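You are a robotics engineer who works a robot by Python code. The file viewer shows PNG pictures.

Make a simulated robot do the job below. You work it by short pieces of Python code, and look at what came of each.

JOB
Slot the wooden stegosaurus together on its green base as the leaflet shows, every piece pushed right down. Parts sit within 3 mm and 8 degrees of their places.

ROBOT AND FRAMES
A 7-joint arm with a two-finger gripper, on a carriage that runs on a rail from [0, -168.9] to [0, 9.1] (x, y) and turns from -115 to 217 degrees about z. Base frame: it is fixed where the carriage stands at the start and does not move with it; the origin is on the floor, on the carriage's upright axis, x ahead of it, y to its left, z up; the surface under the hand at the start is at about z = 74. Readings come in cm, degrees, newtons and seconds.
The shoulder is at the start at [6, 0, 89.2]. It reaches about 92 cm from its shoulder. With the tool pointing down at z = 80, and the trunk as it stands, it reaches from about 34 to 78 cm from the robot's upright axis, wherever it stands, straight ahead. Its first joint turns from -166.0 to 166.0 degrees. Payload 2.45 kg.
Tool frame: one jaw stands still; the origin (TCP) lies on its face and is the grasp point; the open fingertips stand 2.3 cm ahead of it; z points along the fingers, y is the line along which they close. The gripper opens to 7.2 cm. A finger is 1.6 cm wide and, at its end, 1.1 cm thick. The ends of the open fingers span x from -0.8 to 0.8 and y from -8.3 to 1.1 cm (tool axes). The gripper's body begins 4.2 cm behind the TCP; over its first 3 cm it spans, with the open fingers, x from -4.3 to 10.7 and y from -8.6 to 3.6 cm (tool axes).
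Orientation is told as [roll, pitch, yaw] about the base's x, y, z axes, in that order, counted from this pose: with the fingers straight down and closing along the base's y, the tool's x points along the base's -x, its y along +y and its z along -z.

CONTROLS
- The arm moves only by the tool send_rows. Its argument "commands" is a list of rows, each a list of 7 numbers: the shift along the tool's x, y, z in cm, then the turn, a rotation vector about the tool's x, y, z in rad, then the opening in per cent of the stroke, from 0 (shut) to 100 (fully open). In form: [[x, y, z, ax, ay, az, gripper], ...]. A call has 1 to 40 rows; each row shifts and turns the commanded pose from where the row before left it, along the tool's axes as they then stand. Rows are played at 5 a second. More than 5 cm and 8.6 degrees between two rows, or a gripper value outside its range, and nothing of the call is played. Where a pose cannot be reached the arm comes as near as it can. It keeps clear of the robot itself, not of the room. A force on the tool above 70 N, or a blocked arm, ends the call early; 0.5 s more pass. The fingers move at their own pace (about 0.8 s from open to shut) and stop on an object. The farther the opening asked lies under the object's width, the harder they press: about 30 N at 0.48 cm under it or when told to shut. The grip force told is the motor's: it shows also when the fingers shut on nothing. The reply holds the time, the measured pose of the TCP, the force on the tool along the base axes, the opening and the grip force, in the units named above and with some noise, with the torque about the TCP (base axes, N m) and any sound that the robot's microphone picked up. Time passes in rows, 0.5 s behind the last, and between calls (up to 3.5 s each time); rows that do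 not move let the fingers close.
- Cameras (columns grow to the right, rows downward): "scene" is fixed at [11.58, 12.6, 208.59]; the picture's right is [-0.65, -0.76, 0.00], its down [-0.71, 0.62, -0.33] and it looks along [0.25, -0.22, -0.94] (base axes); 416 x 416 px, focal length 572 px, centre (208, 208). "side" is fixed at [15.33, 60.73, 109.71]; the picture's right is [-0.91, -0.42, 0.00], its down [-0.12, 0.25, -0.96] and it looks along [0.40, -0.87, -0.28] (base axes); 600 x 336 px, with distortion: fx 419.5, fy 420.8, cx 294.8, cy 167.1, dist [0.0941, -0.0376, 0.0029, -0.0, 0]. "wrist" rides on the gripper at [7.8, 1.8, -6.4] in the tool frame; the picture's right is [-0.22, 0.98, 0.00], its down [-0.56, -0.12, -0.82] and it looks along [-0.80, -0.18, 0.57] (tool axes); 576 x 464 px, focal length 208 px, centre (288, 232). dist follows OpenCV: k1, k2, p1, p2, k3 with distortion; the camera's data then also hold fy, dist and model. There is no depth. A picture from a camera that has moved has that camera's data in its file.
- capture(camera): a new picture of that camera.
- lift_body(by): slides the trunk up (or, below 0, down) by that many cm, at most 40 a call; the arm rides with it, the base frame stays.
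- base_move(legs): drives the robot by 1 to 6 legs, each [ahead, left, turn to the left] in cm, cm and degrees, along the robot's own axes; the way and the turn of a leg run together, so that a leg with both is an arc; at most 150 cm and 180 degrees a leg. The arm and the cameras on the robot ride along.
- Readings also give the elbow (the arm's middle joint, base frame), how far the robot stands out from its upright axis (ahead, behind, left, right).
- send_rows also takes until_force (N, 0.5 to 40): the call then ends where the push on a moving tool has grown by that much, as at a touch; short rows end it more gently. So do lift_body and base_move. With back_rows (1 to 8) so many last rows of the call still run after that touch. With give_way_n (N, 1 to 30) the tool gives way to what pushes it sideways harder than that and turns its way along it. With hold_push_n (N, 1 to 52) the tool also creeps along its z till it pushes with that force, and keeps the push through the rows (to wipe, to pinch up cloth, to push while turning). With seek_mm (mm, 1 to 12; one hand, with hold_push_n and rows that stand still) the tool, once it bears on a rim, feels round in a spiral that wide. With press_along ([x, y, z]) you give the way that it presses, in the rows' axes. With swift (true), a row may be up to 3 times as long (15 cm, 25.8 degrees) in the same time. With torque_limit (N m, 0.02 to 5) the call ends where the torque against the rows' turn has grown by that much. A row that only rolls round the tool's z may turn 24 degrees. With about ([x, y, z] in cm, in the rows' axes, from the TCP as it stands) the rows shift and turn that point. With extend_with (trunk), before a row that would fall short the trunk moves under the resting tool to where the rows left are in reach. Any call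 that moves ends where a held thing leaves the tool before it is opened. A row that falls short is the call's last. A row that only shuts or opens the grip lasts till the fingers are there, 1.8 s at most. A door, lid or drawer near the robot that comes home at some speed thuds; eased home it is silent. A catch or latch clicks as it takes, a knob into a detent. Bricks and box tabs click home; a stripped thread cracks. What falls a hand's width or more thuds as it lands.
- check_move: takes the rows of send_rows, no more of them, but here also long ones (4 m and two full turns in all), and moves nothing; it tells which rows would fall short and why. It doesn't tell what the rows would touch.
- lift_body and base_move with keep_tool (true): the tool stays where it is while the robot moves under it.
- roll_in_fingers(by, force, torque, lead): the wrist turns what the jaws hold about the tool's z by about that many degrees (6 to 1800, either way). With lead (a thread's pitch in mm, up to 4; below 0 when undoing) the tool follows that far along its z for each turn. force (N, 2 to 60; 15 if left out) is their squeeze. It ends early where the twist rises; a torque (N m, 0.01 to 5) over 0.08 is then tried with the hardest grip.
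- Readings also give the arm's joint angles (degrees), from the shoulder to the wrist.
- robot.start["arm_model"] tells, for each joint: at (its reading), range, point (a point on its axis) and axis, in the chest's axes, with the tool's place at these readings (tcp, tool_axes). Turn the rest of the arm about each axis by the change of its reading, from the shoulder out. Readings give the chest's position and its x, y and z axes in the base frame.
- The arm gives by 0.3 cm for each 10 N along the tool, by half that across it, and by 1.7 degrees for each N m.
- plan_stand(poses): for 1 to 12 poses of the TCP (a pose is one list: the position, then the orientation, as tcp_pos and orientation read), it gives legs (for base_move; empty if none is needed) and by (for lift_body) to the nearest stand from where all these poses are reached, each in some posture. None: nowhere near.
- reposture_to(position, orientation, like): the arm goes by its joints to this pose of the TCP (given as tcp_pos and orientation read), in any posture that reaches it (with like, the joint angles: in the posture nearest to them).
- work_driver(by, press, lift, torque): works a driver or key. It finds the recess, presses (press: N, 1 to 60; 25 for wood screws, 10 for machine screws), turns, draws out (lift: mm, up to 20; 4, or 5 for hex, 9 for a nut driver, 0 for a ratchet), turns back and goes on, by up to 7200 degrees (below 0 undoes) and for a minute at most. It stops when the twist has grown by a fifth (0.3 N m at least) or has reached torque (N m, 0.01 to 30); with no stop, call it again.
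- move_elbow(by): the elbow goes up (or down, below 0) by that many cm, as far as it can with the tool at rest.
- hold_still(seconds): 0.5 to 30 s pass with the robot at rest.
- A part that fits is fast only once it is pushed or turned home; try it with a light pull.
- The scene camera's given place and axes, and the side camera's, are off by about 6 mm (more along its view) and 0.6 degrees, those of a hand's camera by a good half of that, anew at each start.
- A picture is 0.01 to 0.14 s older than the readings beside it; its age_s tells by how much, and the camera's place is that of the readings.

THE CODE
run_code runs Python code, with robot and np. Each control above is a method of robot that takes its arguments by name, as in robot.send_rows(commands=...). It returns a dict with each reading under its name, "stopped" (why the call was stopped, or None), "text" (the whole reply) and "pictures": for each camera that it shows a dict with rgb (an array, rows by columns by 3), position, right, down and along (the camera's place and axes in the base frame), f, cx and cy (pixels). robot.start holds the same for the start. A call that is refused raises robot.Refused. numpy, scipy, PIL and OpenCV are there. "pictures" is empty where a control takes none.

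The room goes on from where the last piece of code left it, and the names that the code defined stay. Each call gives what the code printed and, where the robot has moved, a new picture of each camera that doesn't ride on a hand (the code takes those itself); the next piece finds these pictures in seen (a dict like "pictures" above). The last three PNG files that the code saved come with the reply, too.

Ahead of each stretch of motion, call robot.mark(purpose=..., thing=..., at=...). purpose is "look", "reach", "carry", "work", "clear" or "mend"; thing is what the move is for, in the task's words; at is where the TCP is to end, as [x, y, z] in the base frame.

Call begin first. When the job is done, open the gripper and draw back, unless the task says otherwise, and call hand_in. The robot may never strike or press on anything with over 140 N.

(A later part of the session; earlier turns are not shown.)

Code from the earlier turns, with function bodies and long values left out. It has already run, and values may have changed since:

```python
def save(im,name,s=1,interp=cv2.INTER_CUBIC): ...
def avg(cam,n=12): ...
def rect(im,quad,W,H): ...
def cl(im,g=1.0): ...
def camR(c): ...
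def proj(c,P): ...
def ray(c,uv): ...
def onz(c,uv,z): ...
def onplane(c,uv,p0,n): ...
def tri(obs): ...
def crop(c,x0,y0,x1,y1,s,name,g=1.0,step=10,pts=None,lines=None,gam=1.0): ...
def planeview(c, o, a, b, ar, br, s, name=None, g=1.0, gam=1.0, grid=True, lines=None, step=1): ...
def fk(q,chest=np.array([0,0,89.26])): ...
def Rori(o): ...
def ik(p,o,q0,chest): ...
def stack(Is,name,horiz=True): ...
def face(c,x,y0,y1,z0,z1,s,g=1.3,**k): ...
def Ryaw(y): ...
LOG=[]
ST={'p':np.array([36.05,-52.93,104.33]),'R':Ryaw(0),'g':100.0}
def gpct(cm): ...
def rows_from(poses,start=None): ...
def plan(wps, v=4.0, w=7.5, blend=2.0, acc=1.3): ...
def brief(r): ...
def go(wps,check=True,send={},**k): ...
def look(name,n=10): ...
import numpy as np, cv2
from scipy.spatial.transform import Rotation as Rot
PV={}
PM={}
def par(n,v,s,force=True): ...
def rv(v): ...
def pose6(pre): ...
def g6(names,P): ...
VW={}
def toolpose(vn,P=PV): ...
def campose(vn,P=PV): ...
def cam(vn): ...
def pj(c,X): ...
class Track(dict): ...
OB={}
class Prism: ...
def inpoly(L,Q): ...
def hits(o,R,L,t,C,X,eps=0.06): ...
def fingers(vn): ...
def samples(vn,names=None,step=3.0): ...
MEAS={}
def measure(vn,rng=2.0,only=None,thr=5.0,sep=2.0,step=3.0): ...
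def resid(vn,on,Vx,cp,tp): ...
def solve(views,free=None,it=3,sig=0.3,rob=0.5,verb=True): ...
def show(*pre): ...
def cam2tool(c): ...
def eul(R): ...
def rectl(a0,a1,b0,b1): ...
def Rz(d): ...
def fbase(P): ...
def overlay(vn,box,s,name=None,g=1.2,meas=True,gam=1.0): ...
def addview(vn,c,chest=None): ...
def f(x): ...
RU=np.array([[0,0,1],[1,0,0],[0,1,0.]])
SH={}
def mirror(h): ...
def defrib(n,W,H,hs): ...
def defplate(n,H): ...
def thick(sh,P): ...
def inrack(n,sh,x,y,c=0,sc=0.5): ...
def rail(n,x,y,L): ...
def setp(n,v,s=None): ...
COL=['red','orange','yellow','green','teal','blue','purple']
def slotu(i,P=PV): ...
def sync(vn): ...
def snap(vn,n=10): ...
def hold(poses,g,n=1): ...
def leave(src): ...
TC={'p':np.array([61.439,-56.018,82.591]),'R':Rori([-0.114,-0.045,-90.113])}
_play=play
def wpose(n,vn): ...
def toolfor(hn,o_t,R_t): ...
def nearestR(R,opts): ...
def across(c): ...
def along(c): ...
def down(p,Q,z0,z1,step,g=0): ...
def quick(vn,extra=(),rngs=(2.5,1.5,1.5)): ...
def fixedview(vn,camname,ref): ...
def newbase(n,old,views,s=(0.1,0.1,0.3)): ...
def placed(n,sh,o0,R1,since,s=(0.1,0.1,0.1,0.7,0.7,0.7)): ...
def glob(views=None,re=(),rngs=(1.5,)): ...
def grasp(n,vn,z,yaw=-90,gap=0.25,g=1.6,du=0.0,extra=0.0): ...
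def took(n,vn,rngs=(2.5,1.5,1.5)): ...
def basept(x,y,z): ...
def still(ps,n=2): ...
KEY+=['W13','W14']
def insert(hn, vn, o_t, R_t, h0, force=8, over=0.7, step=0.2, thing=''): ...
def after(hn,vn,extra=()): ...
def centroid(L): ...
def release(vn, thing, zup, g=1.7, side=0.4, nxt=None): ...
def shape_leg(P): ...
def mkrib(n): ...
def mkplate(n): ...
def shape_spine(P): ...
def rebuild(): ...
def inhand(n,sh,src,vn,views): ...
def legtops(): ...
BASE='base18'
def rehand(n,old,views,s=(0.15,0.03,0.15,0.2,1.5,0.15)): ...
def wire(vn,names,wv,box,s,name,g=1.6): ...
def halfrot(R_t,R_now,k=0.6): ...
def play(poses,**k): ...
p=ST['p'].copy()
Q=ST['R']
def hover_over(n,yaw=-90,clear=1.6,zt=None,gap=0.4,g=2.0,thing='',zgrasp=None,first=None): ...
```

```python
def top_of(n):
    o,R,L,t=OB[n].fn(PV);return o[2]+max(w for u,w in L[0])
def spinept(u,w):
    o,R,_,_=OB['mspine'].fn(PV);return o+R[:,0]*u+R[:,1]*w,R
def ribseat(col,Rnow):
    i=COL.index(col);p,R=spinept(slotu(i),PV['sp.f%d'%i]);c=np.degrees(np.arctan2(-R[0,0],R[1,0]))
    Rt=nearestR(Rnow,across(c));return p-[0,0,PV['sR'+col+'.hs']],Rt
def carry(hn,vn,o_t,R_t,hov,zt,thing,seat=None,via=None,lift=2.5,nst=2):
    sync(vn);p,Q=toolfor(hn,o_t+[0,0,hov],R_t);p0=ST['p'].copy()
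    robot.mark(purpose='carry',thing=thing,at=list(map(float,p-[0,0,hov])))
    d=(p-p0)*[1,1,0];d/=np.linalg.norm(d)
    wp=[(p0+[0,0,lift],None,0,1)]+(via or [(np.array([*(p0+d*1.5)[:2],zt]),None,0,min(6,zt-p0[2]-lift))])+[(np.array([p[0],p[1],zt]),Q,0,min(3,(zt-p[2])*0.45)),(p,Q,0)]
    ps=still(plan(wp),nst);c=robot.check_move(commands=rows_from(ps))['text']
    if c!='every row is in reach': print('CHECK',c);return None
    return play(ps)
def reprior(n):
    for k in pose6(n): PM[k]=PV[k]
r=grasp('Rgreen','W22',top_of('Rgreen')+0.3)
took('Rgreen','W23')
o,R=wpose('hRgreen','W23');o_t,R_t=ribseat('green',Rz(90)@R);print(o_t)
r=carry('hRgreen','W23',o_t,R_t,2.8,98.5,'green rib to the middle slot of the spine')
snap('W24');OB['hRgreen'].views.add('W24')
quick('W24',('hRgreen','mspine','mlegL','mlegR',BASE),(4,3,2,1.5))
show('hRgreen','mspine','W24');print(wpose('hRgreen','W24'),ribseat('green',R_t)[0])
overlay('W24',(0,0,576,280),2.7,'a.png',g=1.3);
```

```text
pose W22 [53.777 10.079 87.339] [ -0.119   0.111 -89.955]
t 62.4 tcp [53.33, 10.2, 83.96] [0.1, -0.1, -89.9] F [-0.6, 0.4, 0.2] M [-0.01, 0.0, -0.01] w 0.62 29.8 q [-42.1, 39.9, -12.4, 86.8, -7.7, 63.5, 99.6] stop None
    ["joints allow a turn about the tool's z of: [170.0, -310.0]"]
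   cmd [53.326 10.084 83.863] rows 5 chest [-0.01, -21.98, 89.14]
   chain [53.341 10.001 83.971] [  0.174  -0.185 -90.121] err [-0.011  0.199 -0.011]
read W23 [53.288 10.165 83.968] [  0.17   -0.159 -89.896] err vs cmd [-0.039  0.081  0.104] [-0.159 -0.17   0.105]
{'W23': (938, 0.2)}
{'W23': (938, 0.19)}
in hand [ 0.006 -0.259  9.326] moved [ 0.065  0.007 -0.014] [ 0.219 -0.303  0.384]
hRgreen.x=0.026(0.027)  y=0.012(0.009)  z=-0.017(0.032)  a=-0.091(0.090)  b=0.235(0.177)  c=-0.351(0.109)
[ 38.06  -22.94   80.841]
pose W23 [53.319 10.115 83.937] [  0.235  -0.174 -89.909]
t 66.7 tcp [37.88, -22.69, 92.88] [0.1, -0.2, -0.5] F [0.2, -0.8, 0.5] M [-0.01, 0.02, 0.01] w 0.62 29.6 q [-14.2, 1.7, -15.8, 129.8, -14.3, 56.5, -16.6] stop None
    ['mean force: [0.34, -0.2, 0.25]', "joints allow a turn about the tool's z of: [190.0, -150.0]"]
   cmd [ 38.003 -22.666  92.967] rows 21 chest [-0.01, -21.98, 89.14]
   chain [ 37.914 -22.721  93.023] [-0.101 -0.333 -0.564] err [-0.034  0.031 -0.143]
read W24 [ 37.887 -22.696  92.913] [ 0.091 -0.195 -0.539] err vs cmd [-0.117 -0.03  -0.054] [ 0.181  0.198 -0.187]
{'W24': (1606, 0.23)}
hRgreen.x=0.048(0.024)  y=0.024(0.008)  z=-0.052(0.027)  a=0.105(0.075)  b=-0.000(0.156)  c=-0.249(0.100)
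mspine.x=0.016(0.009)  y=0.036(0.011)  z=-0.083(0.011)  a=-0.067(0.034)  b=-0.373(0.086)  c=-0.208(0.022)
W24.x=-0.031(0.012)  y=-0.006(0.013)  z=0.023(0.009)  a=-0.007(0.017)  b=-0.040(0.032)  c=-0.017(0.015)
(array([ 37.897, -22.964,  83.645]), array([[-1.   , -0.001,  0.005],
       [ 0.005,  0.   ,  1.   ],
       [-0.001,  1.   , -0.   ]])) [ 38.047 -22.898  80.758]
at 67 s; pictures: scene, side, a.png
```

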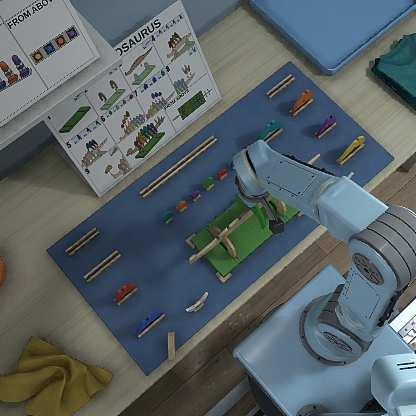

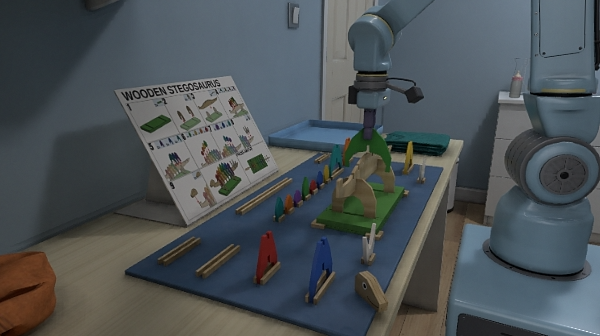

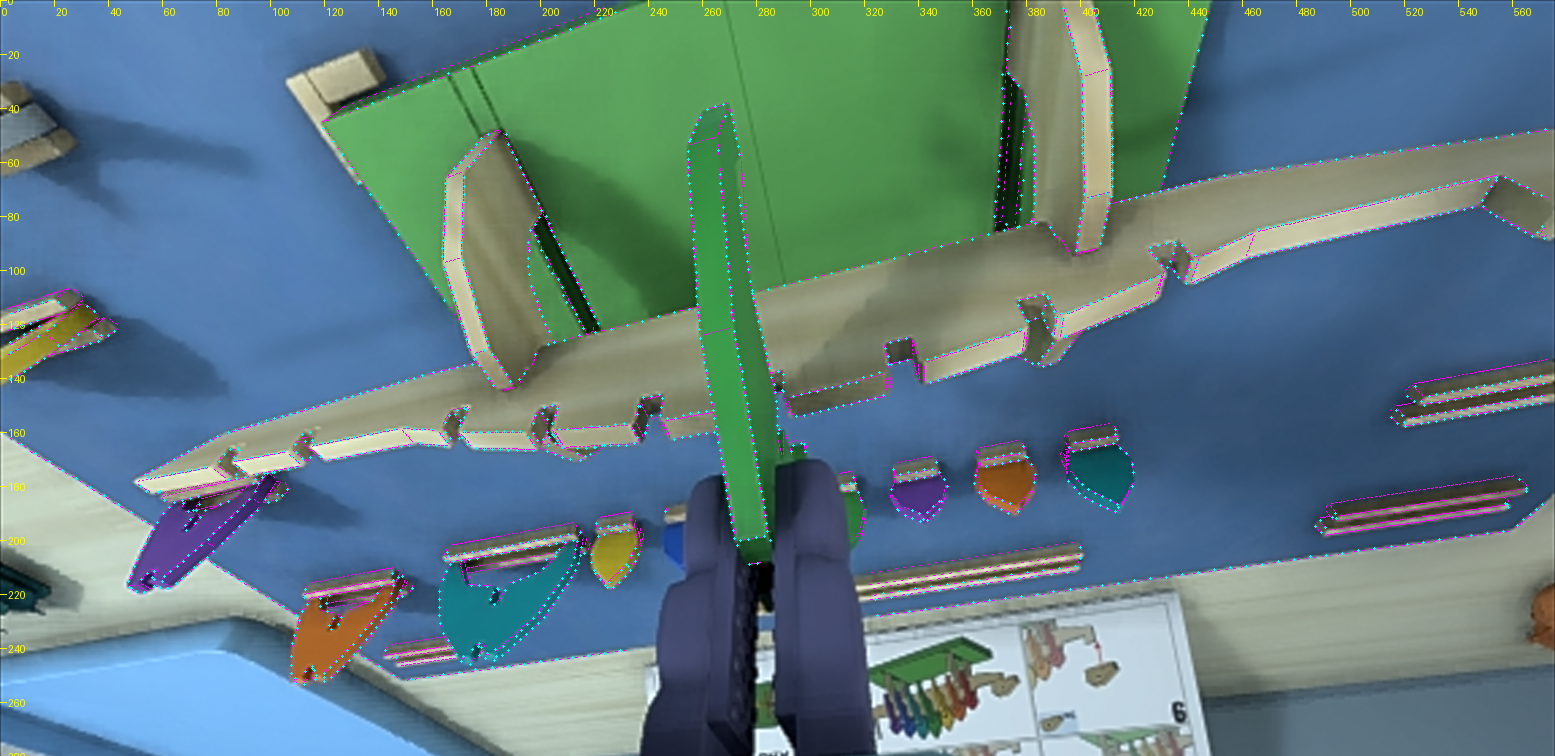

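```python
KEY+=['W23','W24'];glob(re=['W24'],rngs=(1.5,1.5));show('m','g','sp','hRgreen','mspine','mlegL','mlegR')
def ribinsert(col,vn,force=8):
    hn='hR'+col;o,R=wpose(hn,vn);o_t,R_t=ribseat(col,R);hs=PV['sR'+col+'.hs'];piv=o_t+[0,0,hs]
    R_h=halfrot(R_t,R);o_t=piv-R_h[:,1]*hs
    print('slot off',piv-(o+R[:,1]*hs))
    return insert(hn,vn,o_t,R_h,2.5,force=force,over=0.7,step=0.25,thing='press the %s rib down into the spine'%col)
r=ribinsert('green','W24')
def ribcheck(col,vn):
    hn='hR'+col;snap(vn);OB[hn].views.add(vn);reprior('mspine');quick(vn,(hn,'mspine','mlegL','mlegR',BASE),(3,2,1.5));o,R=wpose(hn,vn);o_t,R_t=ribseat(col,R);hs=PV['sR'+col+'.hs']
    print('rib minus seat',o+R[:,1]*hs-(o_t+[0,0,hs]),'rot',np.degrees(Rot.from_matrix(R@R_t.T).as_rotvec()));show('mspine')
SNAP=dict(PV)
ribcheck('green','W25');overlay('W25',(0,0,576,280),2.7,'a.png',g=1.3);
```

```text
{'W0': (947, 0.21), 'W1': (779, 0.22), 'W2': (451, 0.23), 'W3': (767, 0.18), 'S1': (495, 0.19), 'D1': (610, 0.21), 'W4': (830, 0.2), 'W5': (967, 0.19), 'W12': (912, 0.17), 'W13': (841, 0.19), 'W14': (1143, 0.22), 'W16': (773, 0.18), 'W17': (747, 0.21), 'W18': (935, 0.25), 'W22': (840, 0.18), 'W23': (938, 0.18), 'W24': (1601, 0.21)}
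{'W0': (947, 0.21), 'W1': (779, 0.22), 'W2': (451, 0.23), 'W3': (767, 0.18), 'S1': (495, 0.18), 'D1': (610, 0.21), 'W4': (830, 0.21), 'W5': (967, 0.19), 'W12': (912, 0.18), 'W13': (841, 0.2), 'W14': (1143, 0.22), 'W16': (773, 0.18), 'W17': (747, 0.22), 'W18': (935, 0.25), 'W22': (840, 0.17), 'W23': (938, 0.17), 'W24': (1606, 0.21)}
m.x=0.071(0.018)  y=-0.015(0.014)  z=-0.070(0.031)  a=0.011(0.020)  b=-0.403(0.022)  c=0.229(0.028)
g.t=0.572(0.001)  sw=0.681(0.003)  rg=0.758(0.004)  rw=0.462(0.003)  rh=1.032(0.008)  cw=0.102(0.004)  cd=0.131(0.005)  pd=0.700(0.150)
sp.ha0=3.682(0.023)  hb0=4.018(0.027)  f0=2.705(0.021)  ha1=4.756(0.019)  hb1=4.986(0.017)  f1=3.701(0.018)  ha2=5.431(0.019)  hb2=5.548(0.017)  f2=4.288(0.019)  ha3=5.690(0.018)  hb3=5.681(0.020)  f3=4.471(0.027)  ha4=5.532(0.029)  hb4=5.396(0.029)  f4=4.321(0.026)  ha5=4.979(0.029)  hb5=4.730(0.028)  f5=3.698(0.034)  ha6=4.012(0.028)  hb6=3.653(0.032)  f6=2.677(0.035)  ha7=2.860(0.032)  hb7=2.837(0.036)  f7=2.089(0.052)  ha8=2.714(0.034)  hb8=2.658(0.046)  f8=1.826(0.047)  p=3.198(0.004)  t7=-15.500(0.035)  t8=-18.673(0.044)  n0=17.783(0.023)  n1=15.995(0.023)  nh=4.704(0.024)  nw=3.087(0.023)  k1u=11.503(0.074)  k1w=3.054(0.024)  k2u=-11.545(0.114)  k2w=3.020(0.038)  eu=-22.738(0.093)  ew=2.464(0.050)  ew2=2.327(0.097)  b1u=-20.043(0.117)  b1w=0.637(0.044)  b2u=-11.908(0.228)  b3u=11.744(0.125)  nb=1.652(0.031)  bd=1.306(0.067)  bs=8.005(0.013)  bo=0.007(0.016)
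hRgreen.x=0.040(0.027)  y=0.020(0.014)  z=-0.054(0.035)  a=0.034(0.071)  b=0.028(0.155)  c=-0.338(0.097)
mspine.x=0.019(0.019)  y=0.045(0.018)  z=-0.058(0.031)  a=-0.060(0.076)  b=-0.569(0.122)  c=-0.189(0.041)
mlegL.x=-0.023(0.041)  y=-0.009(0.030)  z=0.032(0.055)  a=-0.057(0.141)  b=-0.101(0.269)  c=-0.210(0.183)
mlegR.x=-0.054(0.017)  y=0.020(0.019)  z=0.020(0.032)  a=-0.092(0.118)  b=-0.031(0.084)  c=-0.092(0.086)
slot off [ 0.14   0.067 -2.933]
pose W24 [ 37.854 -22.696  92.941] [ 0.081 -0.226 -0.553]
to [ 37.996 -22.627  90.008] [ 0.053 -0.202 -0.537] shift [ 0.141  0.069 -2.933] [-0.028  0.024  0.015]
t 70.2 tcp [38.08, -22.51, 90.01] [0.1, -0.1, -0.6] F [0.8, -0.3, 0.4] M [-0.02, 0.01, -0.02] w 0.62 29.6 q [-13.8, 4.9, -15.6, 132.4, -11.0, 49.8, -15.8] stop stopped in row 15: the force on the tool changed by as much as was asked; the commanded pose now lies on the row's line, as far along as the tool got
    ["joints allow a turn about the tool's z of: [190.0, -160.0]", "stopped in row 15: the force on the tool changed by as much as was asked; the commanded pose now lies on the row's line, as far along as the tool got"]
   cmd [ 38.08 -22.51  90.01] rows 15 chest [-0.01, -21.98, 89.13]
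   chain [ 38.062 -22.664  90.01 ] [-0.129 -0.309 -0.548] err [0.018 0.154 0.   ]
height over seat 0.001830410730306653
read W25 [ 38.067 -22.52   90.022] [ 0.077 -0.156 -0.585] err vs cmd [-0.013 -0.01   0.012] [-0.024 -0.056  0.015]
{'W25': (1623, 0.23)}
rib minus seat [ 0.037  0.032 -0.005] rot [ 0.053  0.077 -0.067]
mspine.x=0.033(0.009)  y=0.091(0.011)  z=-0.064(0.009)  a=-0.065(0.031)  b=-0.111(0.081)  c=-0.192(0.024)
at 70 s; pictures: scene, side, a.png
```

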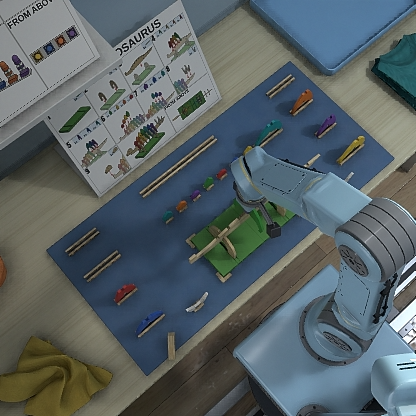

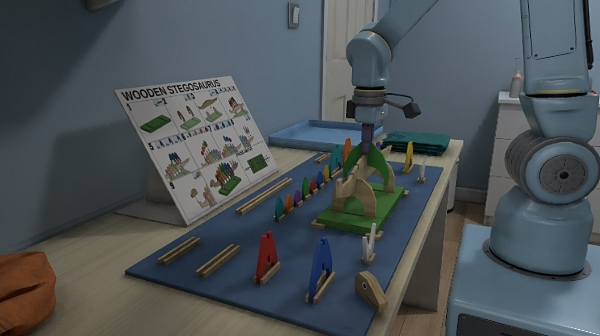

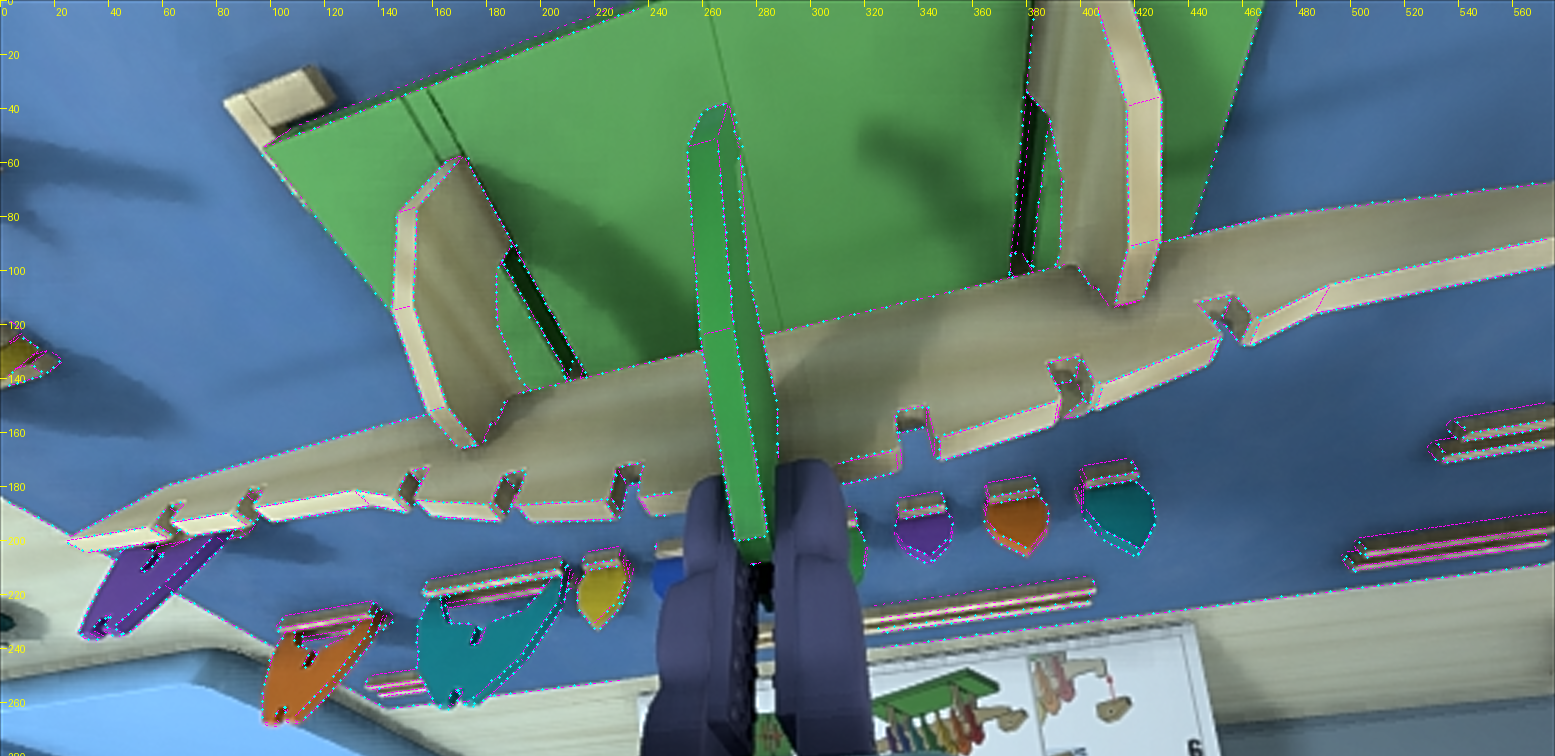

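```python
STATE=lambda:[n for n in PV if n.split('.')[0] in ('mspine','mlegL','mlegR',BASE) or n.startswith(('mR','mP','mK'))]
def placedrib(col,since):
    n='mR'+col;i=COL.index(col);sh='sR'+col
    for k,ss in zip('xyzabc',(0.04,0.04,0.04,1.2,1.2,1.5)): par(n+'.'+k,0,ss)
    names=pose6(n)
    def f(P):
        o,R,_,_=OB['mspine'].fn(P);piv=o+R[:,0]*slotu(i,P)+R[:,1]*P['sp.f%d'%i];t,A=g6(names,P)
        Q=A@R@RU.T@Rz(90)@RU;return piv+t-Q[:,1]*P[sh+'.hs'],Q,SH[sh](P),P['g.t']
    ob=Prism(n,f);ob.sh=sh;ob.gone={v for v in VW if v not in since};return ob
def refine_pick(n,vn):
    # newest picture joins the global fit; the state of the model on the base is kept
    keep={k:(PV[k],PM[k]) for k in STATE()}
    quick(vn,(n,),(2.5,2,1.5));KEY.append(vn)
    for o in list(MEAS[vn]):
        if o[0]=='m' and o!='mat' or o.startswith('base'): MEAS[vn].pop(o)
    for k in STATE(): PV[k]=SNAP.get(k,PV[k])
    solve(KEY,rob=0.5,it=2,verb=False)
    for k,(a,b) in keep.items(): PV[k]=a
    measure(vn,1.5,only=[o for o in MEAS[vn]]);fr=set(VW[vn]['pn'])
    show(n,OB[n].sh,vn)
r=release('W25','green rib',93.3,g=1.4,side=0.35)
r=hover_over('Ryellow',thing='yellow rib')
snap('W26');placedrib('green',{'W26'});refine_pick('Ryellow','W26')
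overlay('W26',(0,0,576,280),2.7,'a.png',g=1.3);
```

```text
pose W25 [ 38.07  -22.546  90.015] [ 0.069 -0.207 -0.563]
t 71.7 tcp [37.98, -22.12, 93.29] [0.1, -0.2, -0.5] F [0.6, 0.4, 0.0] M [0.01, 0.02, 0.04] w 1.39 0.1 q [-14.5, 1.5, -15.1, 129.1, -14.7, 57.5, -15.8] stop None
    ["joints allow a turn about the tool's z of: [180.0, -150.0]"]
   cmd [ 38.073 -22.196  93.3  ] rows 4 chest [-0.0, -21.98, 89.14]
   chain [ 38.059 -22.302  93.293] [-0.129 -0.309 -0.548] err [-0.079  0.182 -0.003]
t 75.6 tcp [35.74, -55.83, 86.9] [-0.2, -0.1, -90.3] F [-0.3, -0.7, 0.1] M [0.0, 0.03, 0.0] w 1.96 0.1 q [20.0, 27.1, -37.8, 111.8, 6.6, 56.4, 5.9] stop None
    ["joints allow a turn about the tool's z of: [270.0, -240.0]"]
   cmd [ 35.674 -55.924  86.861] rows 17 chest [-0.01, -21.98, 89.14]
   chain [ 35.68  -56.053  86.967] [  0.101  -0.199 -89.986] err [ 0.06   0.223 -0.067]
read W26 [ 35.712 -55.899  86.918] [ -0.212  -0.149 -90.303] err vs cmd [0.038 0.025 0.057] [-0.149  0.212 -0.303]
{'W26': (607, 0.26)}
Ryellow.x=35.010(0.019)  y=-55.916(0.020)  c=-0.024(0.068)  b=0.068(0.064)
sRyellow.W=4.308(0.012)  H=8.364(0.017)  hs=4.768(0.033)  b1=3.359(0.022)  b2u=2.567(0.048)  b2w=2.783(0.032)  b3u=3.682(0.065)  o0u=4.031(0.018)  o1w=2.574(0.041)  o2u=3.010(0.037)  o2w=5.917(0.064)  o3u=1.095(0.012)  d=0.846(0.033)
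W26.x=-0.058(0.019)  y=-0.004(0.020)  z=0.011(0.014)  a=-0.014(0.043)  b=0.070(0.034)  c=-0.012(0.031)
at 76 s; pictures: scene, side, a.png
```

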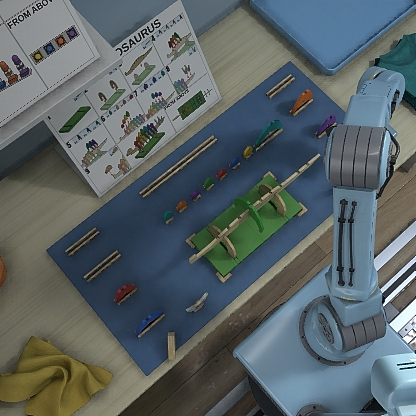

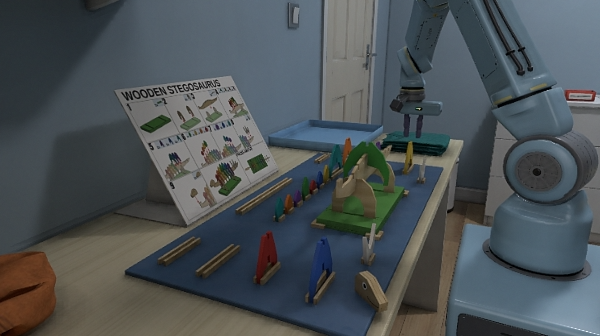

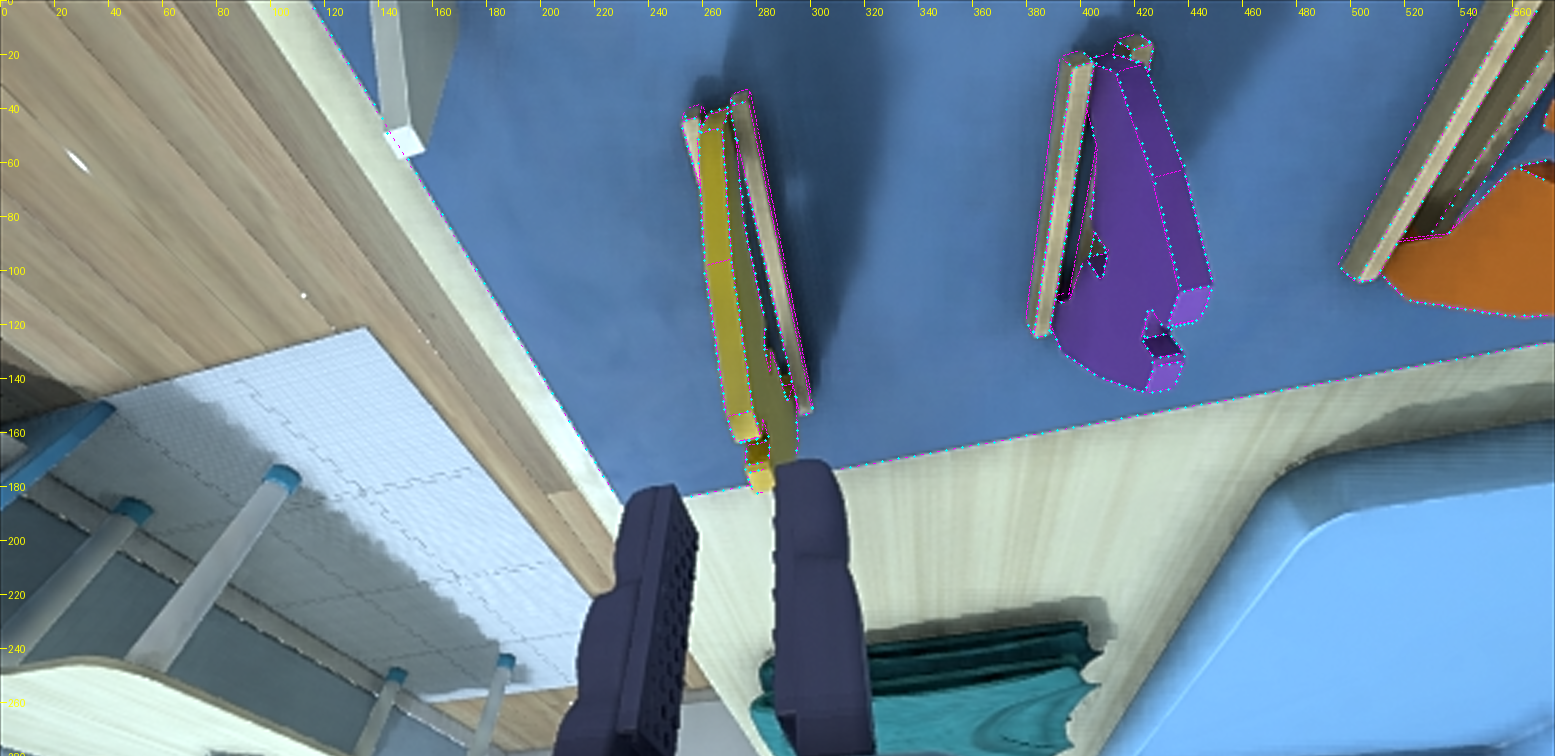

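```python
def modelnames(): return tuple(['mspine','mlegL','mlegR',BASE]+[n for n in OB if n.startswith(('mR','mP','mK'))])
def ribcarry(col,v0,v1,v2,ztop):
    n='R'+col;hn='h'+n
    r=grasp(n,v0,top_of(n)+0.3)
    took(n,v1)
    o,R=wpose(hn,v1);o_t,R_t=ribseat(col,Rz(90)@R)
    zt=ztop+1.0+OB[hn].fn(PV)[0][2]
    r=carry(hn,v1,o_t,R_t,2.9,zt,'%s rib to its slot of the spine'%col)
    snap(v2);OB[hn].views.add(v2);reprior('mspine')
    quick(v2,(hn,)+modelnames(),(4,3,2,1.5))
    show(hn,'mspine',v2);o,R=wpose(hn,v2);print(o,ribseat(col,R)[0])
    overlay(v2,(0,0,576,280),2.7,'a.png',g=1.3)
def ribcheck(col,vn):
    hn='hR'+col;snap(vn);OB[hn].views.add(vn);reprior('mspine');quick(vn,(hn,)+modelnames(),(3,2,1.5));o,R=wpose(hn,vn);o_t,R_t=ribseat(col,R);hs=PV['sR'+col+'.hs']
    d=o+R[:,1]*hs-(o_t+[0,0,hs]);print('rib minus seat',d,'rot',np.degrees(Rot.from_matrix(R@R_t.T).as_rotvec()));show('mspine');return d
ribcarry('yellow','W26','W27','W28',89.8);show('mRgreen')
```

```text
pose W26 [ 35.653 -55.903  86.929] [ -0.282  -0.163 -90.314]
t 77.5 tcp [35.29, -55.88, 83.21] [0.3, 0.3, -89.9] F [-0.2, 0.0, 0.7] M [0.02, -0.01, -0.01] w 0.58 29.4 q [22.9, 30.0, -35.0, 114.5, 12.2, 50.4, 3.3] stop None
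    ["joints allow a turn about the tool's z of: [270.0, -240.0]"]
   cmd [ 35.318 -55.916  83.285] rows 5 chest [-0.01, -21.98, 89.14]
   chain [ 35.369 -56.07   83.321] [  0.383  -0.038 -89.671] err [-0.079  0.19  -0.111]
read W27 [ 35.259 -55.917  83.252] [  0.28    0.33  -89.859] err vs cmd [-0.059 -0.001 -0.033] [ 0.33  -0.279  0.14 ]
{'W27': (600, 0.25)}
{'W27': (599, 0.24)}
in hand [-0.04  -0.227  8.639] moved [0.077 0.031 0.014] [ 0.03  -0.569  0.268]
hRyellow.x=0.009(0.026)  y=0.021(0.009)  z=0.009(0.031)  a=-0.280(0.085)  b=-0.016(0.173)  c=-0.154(0.108)
pose W27 [ 35.282 -55.901  83.275] [  0.22    0.377 -89.907]
t 82.0 tcp [37.92, -19.35, 92.61] [-0.5, 0.3, -0.4] F [0.1, -0.1, -0.3] M [-0.02, 0.02, 0.01] w 0.58 29.4 q [-17.4, 2.5, -12.8, 129.6, -15.0, 56.6, -10.2] stop None
    ['mean force: [0.23, -0.06, -0.19]', "joints allow a turn about the tool's z of: [180.0, -160.0]"]
   cmd [ 38.109 -19.376  92.669] rows 22 chest [-0.01, -21.98, 89.12]
   chain [ 38.019 -19.467  92.459] [-0.694  0.181 -0.112] err [-0.099  0.117  0.151]
read W28 [ 37.938 -19.377  92.604] [-0.57   0.389 -0.344] err vs cmd [-0.171 -0.001 -0.065] [-0.289  0.045  0.004]
{'W28': (1732, 0.21)}
hRyellow.x=0.019(0.024)  y=0.026(0.009)  z=-0.002(0.028)  a=-0.155(0.082)  b=-0.063(0.162)  c=-0.188(0.113)
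mspine.x=0.037(0.009)  y=0.029(0.011)  z=-0.077(0.010)  a=-0.043(0.033)  b=-0.493(0.089)  c=-0.180(0.021)
W28.x=-0.032(0.011)  y=-0.020(0.012)  z=-0.047(0.009)  a=0.007(0.016)  b=-0.009(0.032)  c=0.073(0.014)
[ 37.884 -19.721  83.932] [ 38.07  -19.709  81.119]
mRgreen.x=0.014(0.016)  y=0.023(0.013)  z=0.037(0.026)  a=-0.188(0.122)  b=0.469(0.195)  c=-0.379(0.142)
at 82 s; pictures: scene, side, a.png
```

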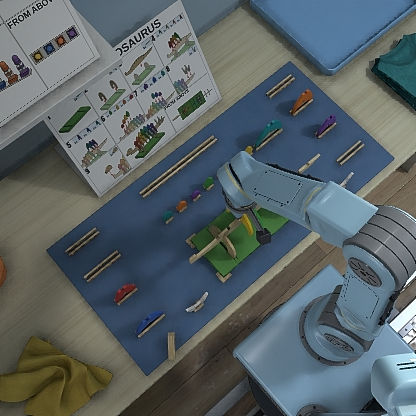

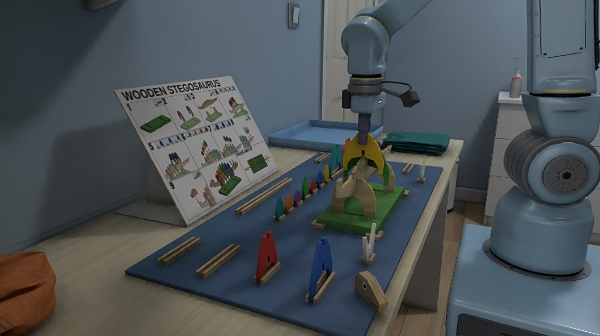

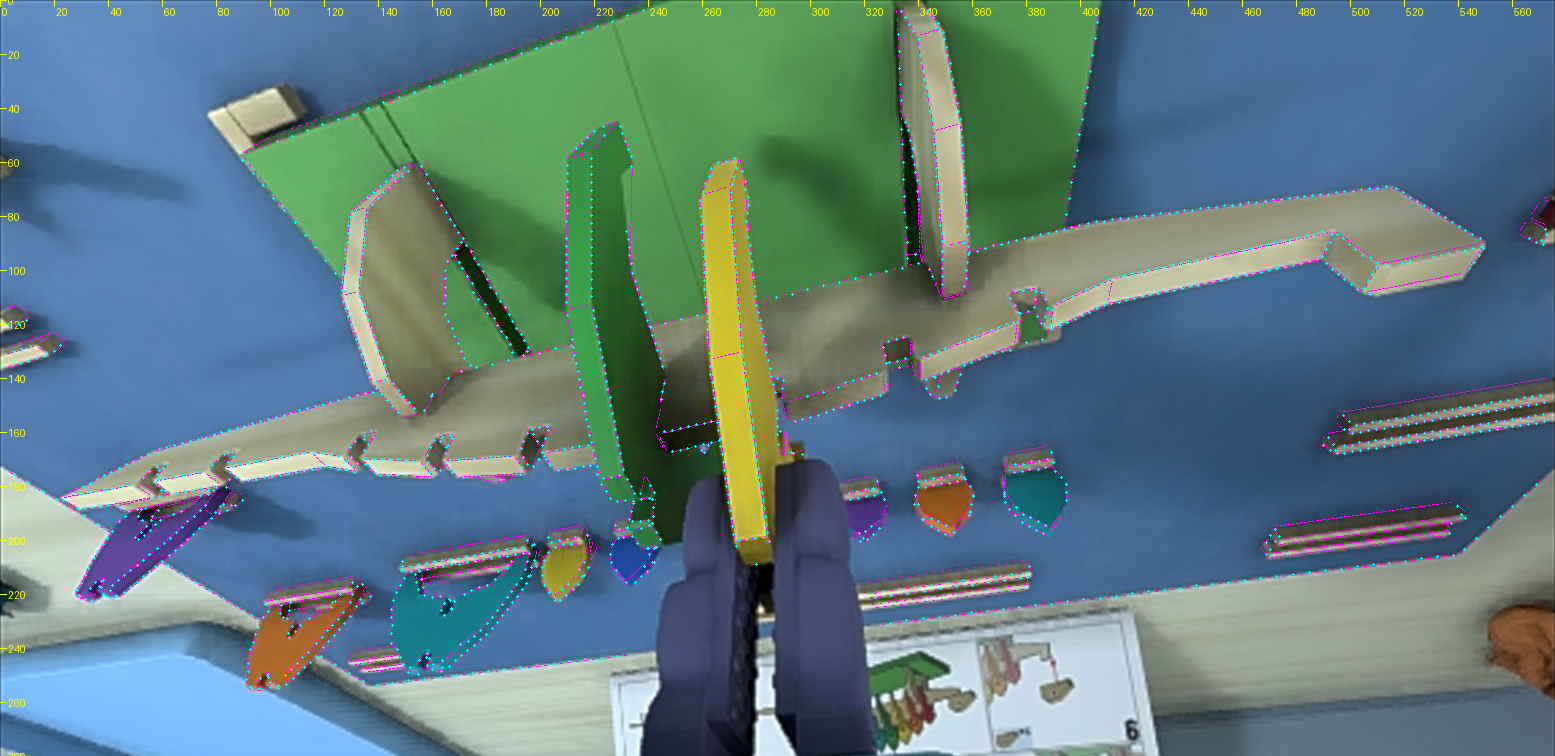

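```python
r=ribinsert('yellow','W28')
d=ribcheck('yellow','W29');overlay('W29',(100,0,476,280),3.2,'a.png',g=1.3);
```

```text
slot off [ 0.187 -0.021 -2.813]
pose W28 [ 37.906 -19.397  92.557] [-0.563  0.38  -0.271]
to [ 38.093 -19.435  89.745] [-0.319  0.388 -0.329] shift [ 0.188 -0.038 -2.812] [ 0.244  0.006 -0.059]
t 85.4 tcp [38.09, -19.41, 89.86] [-0.1, 0.0, -0.2] F [-1.4, -0.2, 0.8] M [0.0, 0.02, -0.01] w 0.58 29.7 q [-16.9, 5.4, -12.8, 132.2, -11.6, 49.7, -9.8] stop stopped in row 14: the force on the tool changed by as much as was asked; the commanded pose now lies on the row's line, as far along as the tool got
    ["joints allow a turn about the tool's z of: [190.0, -160.0]", "stopped in row 14: the force on the tool changed by as much as was asked; the commanded pose now lies on the row's line, as far along as the tool got"]
   cmd [ 38.09 -19.41  89.86] rows 15 chest [-0.01, -21.98, 89.11]
   chain [ 38.218 -19.512  89.86 ] [-0.45   0.188 -0.17 ] err [-0.128  0.102  0.   ]
height over seat 0.11535432186160222
read W29 [ 38.104 -19.363  89.83 ] [-0.188  0.067 -0.167] err vs cmd [ 0.014  0.047 -0.03 ] [-0.088  0.067  0.033]
{'W29': (1753, 0.23)}
rib minus seat [-0.036 -0.008  0.038] rot [-0.074 -0.268  0.184]
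mspine.x=0.005(0.009)  y=0.074(0.011)  z=-0.075(0.009)  a=-0.075(0.028)  b=0.698(0.090)  c=-0.196(0.021)
at 85 s; pictures: scene, side, a.png
```

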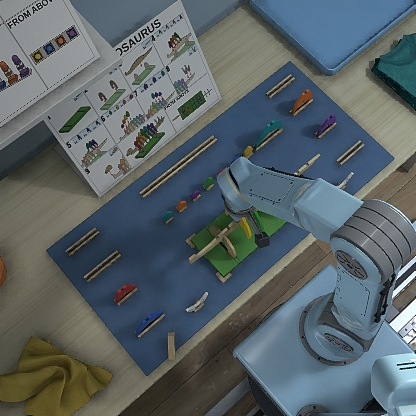

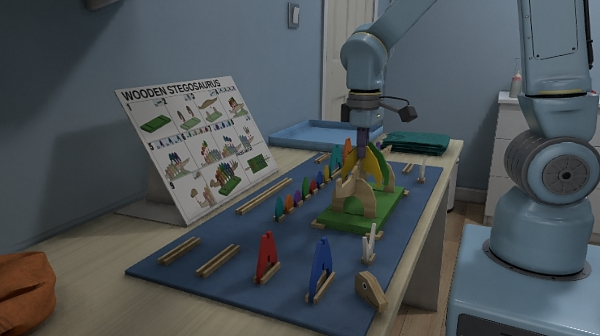

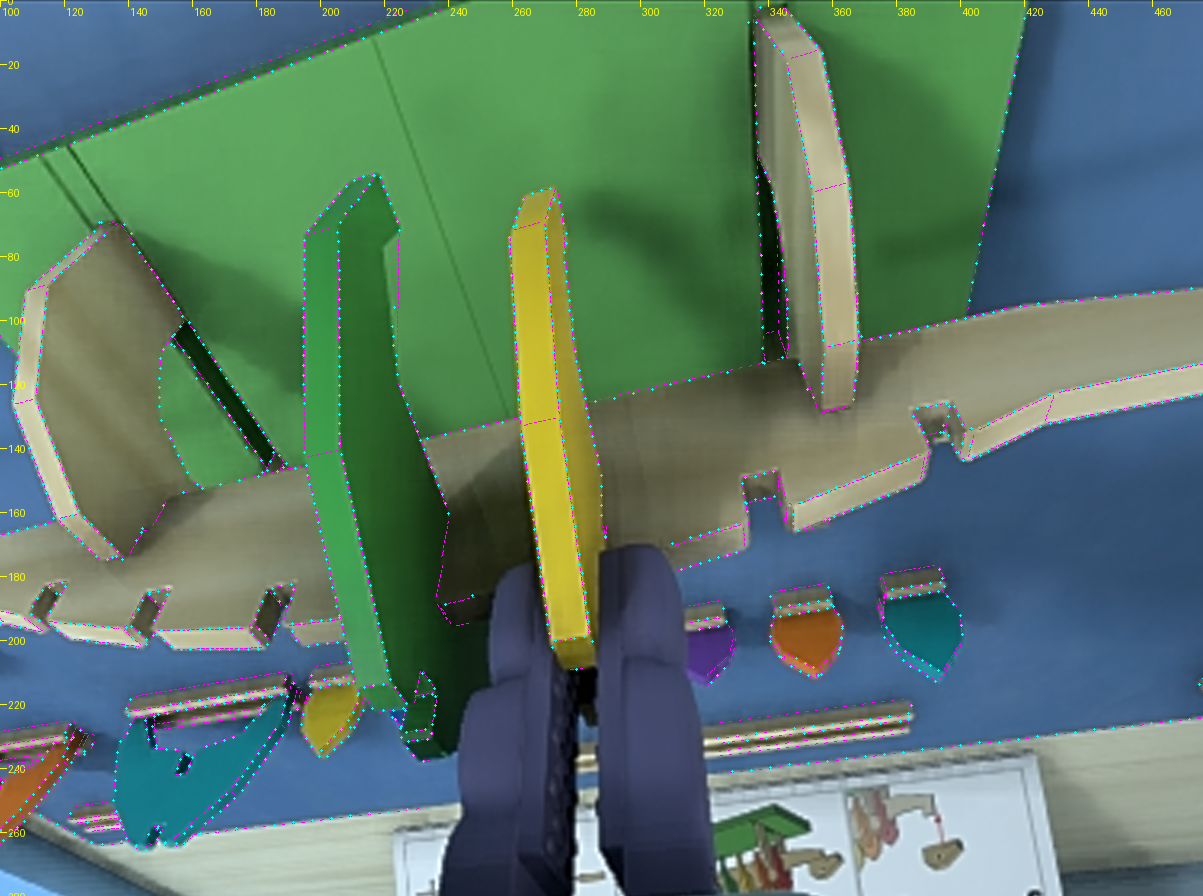

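```python
r=release('W29','yellow rib',93.2,g=1.3,side=0.35)
r=hover_over('Rorange',thing='orange rib')
snap('W30');placedrib('yellow',{'W30'});refine_pick('Rorange','W30')
overlay('W30',(0,0,576,280),2.7,'a.png',g=1.3);
```

```text
pose W29 [ 38.091 -19.4    89.79 ] [-0.211  0.068 -0.206]
t 86.8 tcp [38.18, -18.95, 93.03] [-0.1, 0.0, -0.2] F [-0.5, 0.6, 0.0] M [0.02, -0.02, -0.02] w 1.28 0.0 q [-17.5, 2.2, -12.3, 128.9, -14.9, 57.3, -10.1] stop None
    ["joints allow a turn about the tool's z of: [180.0, -160.0]"]
   cmd [ 38.093 -19.05   93.2  ] rows 4 chest [-0.01, -21.98, 89.12]
   chain [ 38.226 -19.147  93.268] [-0.45   0.188 -0.17 ] err [-0.046  0.197 -0.238]
t 90.5 tcp [53.92, -55.97, 86.17] [-0.2, -0.1, -89.9] F [-0.6, 0.1, -0.2] M [0.01, 0.02, 0.03] w 1.89 0.0 q [16.3, 43.7, -32.8, 81.2, 4.2, 73.6, 16.0] stop None
    ["joints allow a turn about the tool's z of: [230.0, -230.0]"]
   cmd [ 53.68  -55.941  86.219] rows 18 chest [-0.01, -21.98, 89.12]
   chain [ 53.822 -56.057  86.408] [ -0.121  -0.239 -89.964] err [ 0.098  0.087 -0.238]
read W30 [ 53.902 -55.974  86.234] [ -0.266  -0.108 -89.867] err vs cmd [ 0.222 -0.033  0.015] [-0.108  0.266  0.132]
{'W30': (660, 0.2)}
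Rorange.x=53.007(0.017)  y=-55.947(0.017)  c=-0.069(0.070)  b=0.078(0.062)
sRorange.W=3.587(0.008)  H=7.704(0.011)  hs=4.125(0.020)  b1=2.725(0.013)  b2u=2.033(0.032)  b2w=2.208(0.024)  b3u=3.087(0.057)  o0u=3.378(0.011)  o1w=2.280(0.028)  o2u=2.510(0.023)  o2w=5.300(0.048)  o3u=1.089(0.006)  d=0.891(0.011)
W30.x=-0.016(0.016)  y=0.018(0.017)  z=-0.009(0.012)  a=-0.031(0.041)  b=0.019(0.027)  c=0.000(0.032)
at 91 s; pictures: scene, side, a.png
```

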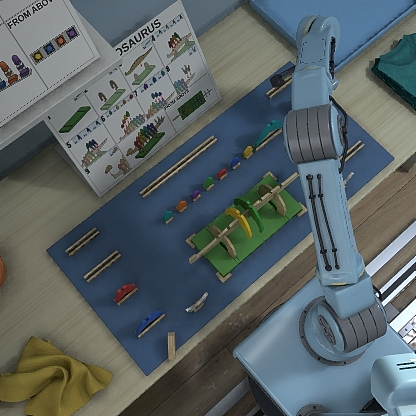

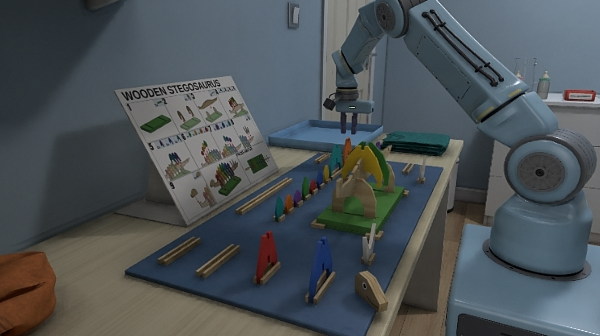

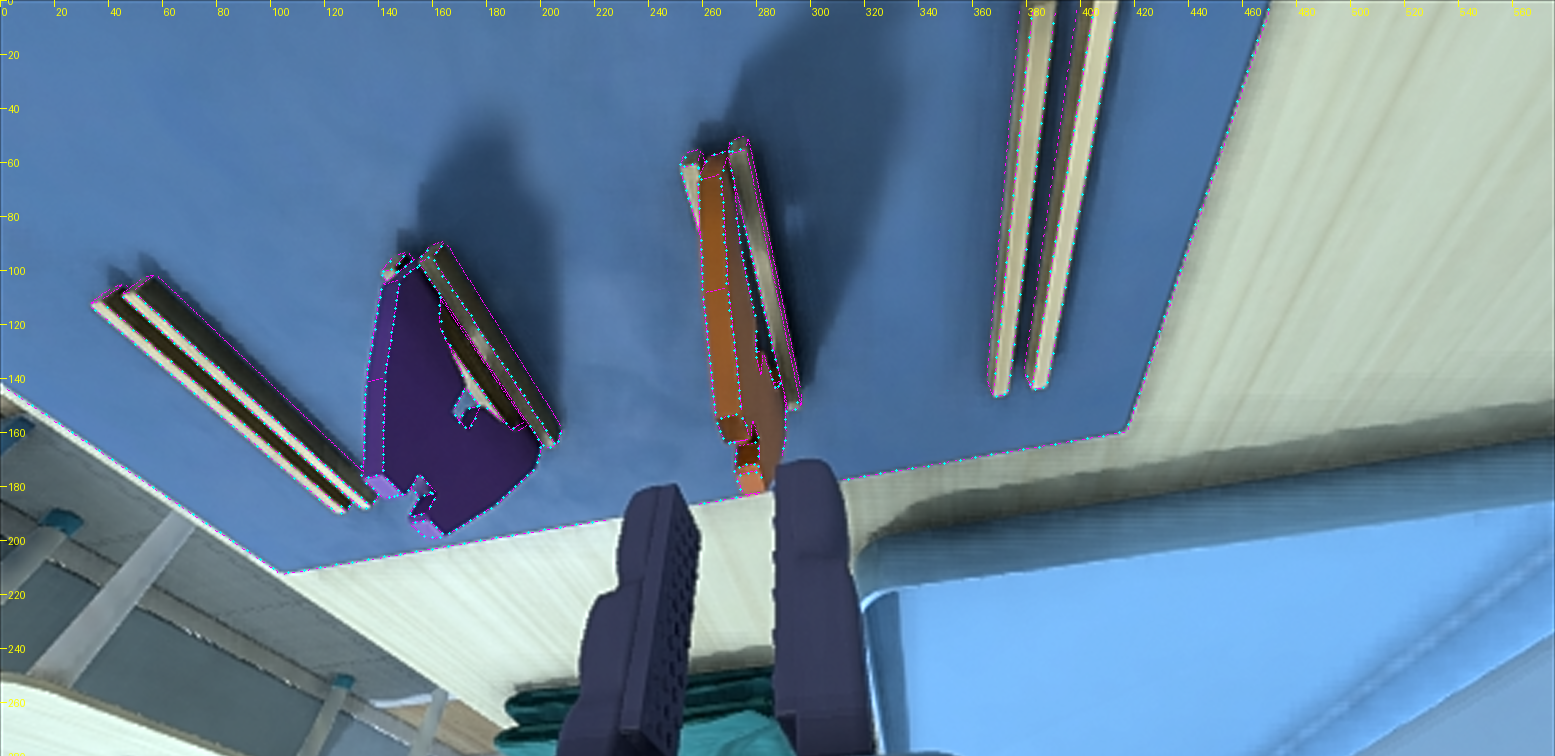

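```python
DEPTH=dict(red=1.45,orange=1.7,yellow=2.0,green=2.0,teal=1.95,blue=1.7,purple=1.5)
def ribcarry(col,v0,v1,v2,ztop,via=None):
    n='R'+col;hn='h'+n
    r=grasp(n,v0,top_of(n)+2.3-DEPTH[col])
    took(n,v1)
    o,R=wpose(hn,v1);o_t,R_t=ribseat(col,Rz(90)@R)
    zt=ztop+1.0+OB[hn].fn(PV)[0][2]
    r=carry(hn,v1,o_t,R_t,2.9,zt,'%s rib to its slot of the spine'%col,via=via)
    snap(v2);OB[hn].views.add(v2);reprior('mspine')
    quick(v2,(hn,)+modelnames(),(4,3,2,1.5))
    show(hn,'mspine',v2);o,R=wpose(hn,v2);print(o,ribseat(col,R)[0])
    overlay(v2,(0,0,576,280),2.7,'a.png',g=1.3)
ribcarry('orange','W30','W31','W32',89.8);show('mRyellow','mRgreen')
```

```text
pose W30 [ 53.885 -55.955  86.225] [ -0.285  -0.139 -89.867]
t 92.3 tcp [53.14, -55.98, 82.91] [0.1, 0.0, -90.2] F [0.4, 0.0, 0.1] M [-0.02, -0.02, -0.01] w 0.62 29.8 q [16.2, 45.4, -33.0, 84.8, 8.6, 68.1, 15.4] stop None
    ["joints allow a turn about the tool's z of: [240.0, -230.0]"]
   cmd [ 53.316 -55.947  82.918] rows 5 chest [-0.01, -21.98, 89.11]
   chain [ 53.262 -56.054  83.1  ] [  0.164  -0.1   -90.096] err [-0.122  0.074 -0.19 ]
read W31 [ 53.152 -55.956  82.921] [  0.018   0.064 -90.148] err vs cmd [-0.164 -0.01   0.003] [ 0.064 -0.018 -0.148]
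{'W31': (708, 0.2)}
{'W31': (707, 0.2)}
in hand [ 0.007 -0.196  8.296] moved [-0.039  0.001  0.008] [-0.031 -0.712  0.304]
hRorange.x=0.012(0.028)  y=0.014(0.009)  z=-0.010(0.032)  a=-0.601(0.092)  b=-0.046(0.176)  c=-0.320(0.117)
pose W31 [ 53.16  -55.964  82.918] [  0.033   0.08  -90.085]
t 96.9 tcp [37.95, -16.09, 92.6] [-0.7, 0.1, -0.1] F [0.6, 0.2, 0.5] M [-0.03, 0.0, -0.04] w 0.02 23.4 q [-19.8, 2.9, -9.4, 128.9, -15.3, 56.6, -4.2] stop stopped in row 21: the held thing left the tool; the commanded pose is now the measured one
    ["joints allow a turn about the tool's z of: [170.0, -170.0]", 'stopped in row 21: the held thing left the tool; the commanded pose is now the measured one']
   cmd [ 37.95 -16.09  92.6 ] rows 22 chest [-0.01, -21.98, 89.11]
   chain [ 38.246 -16.238  92.6  ] [-0.781 -0.024 -0.527] err [-0.296  0.148  0.   ]
read W32 [ 37.992 -16.118  92.638] [-0.694  0.091 -0.226] err vs cmd [ 0.042 -0.028  0.038] [ 0.006 -0.009 -0.126]
{'W32': (1542, 0.23)}
hRorange.x=-0.046(0.056)  y=0.069(0.015)  z=0.019(0.059)  a=-0.265(0.191)  b=-0.064(0.299)  c=-0.220(0.147)
mspine.x=-0.031(0.008)  y=0.095(0.013)  z=-0.071(0.011)  a=-0.055(0.039)  b=-0.381(0.097)  c=-0.058(0.022)
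W32.x=0.006(0.010)  y=-0.007(0.015)  z=-0.011(0.010)  a=-0.054(0.017)  b=0.012(0.034)  c=0.051(0.012)
[ 38.037 -16.417  84.305] [ 38.011 -16.443  81.187]
mRyellow.x=-0.008(0.014)  y=0.014(0.012)  z=0.022(0.025)  a=0.006(0.131)  b=0.327(0.186)  c=-2.983(0.121)
mRgreen.x=0.010(0.014)  y=-0.035(0.015)  z=-0.005(0.020)  a=-0.142(0.157)  b=0.611(0.177)  c=0.045(0.170)
at 97 s; pictures: scene, side, a.png
```

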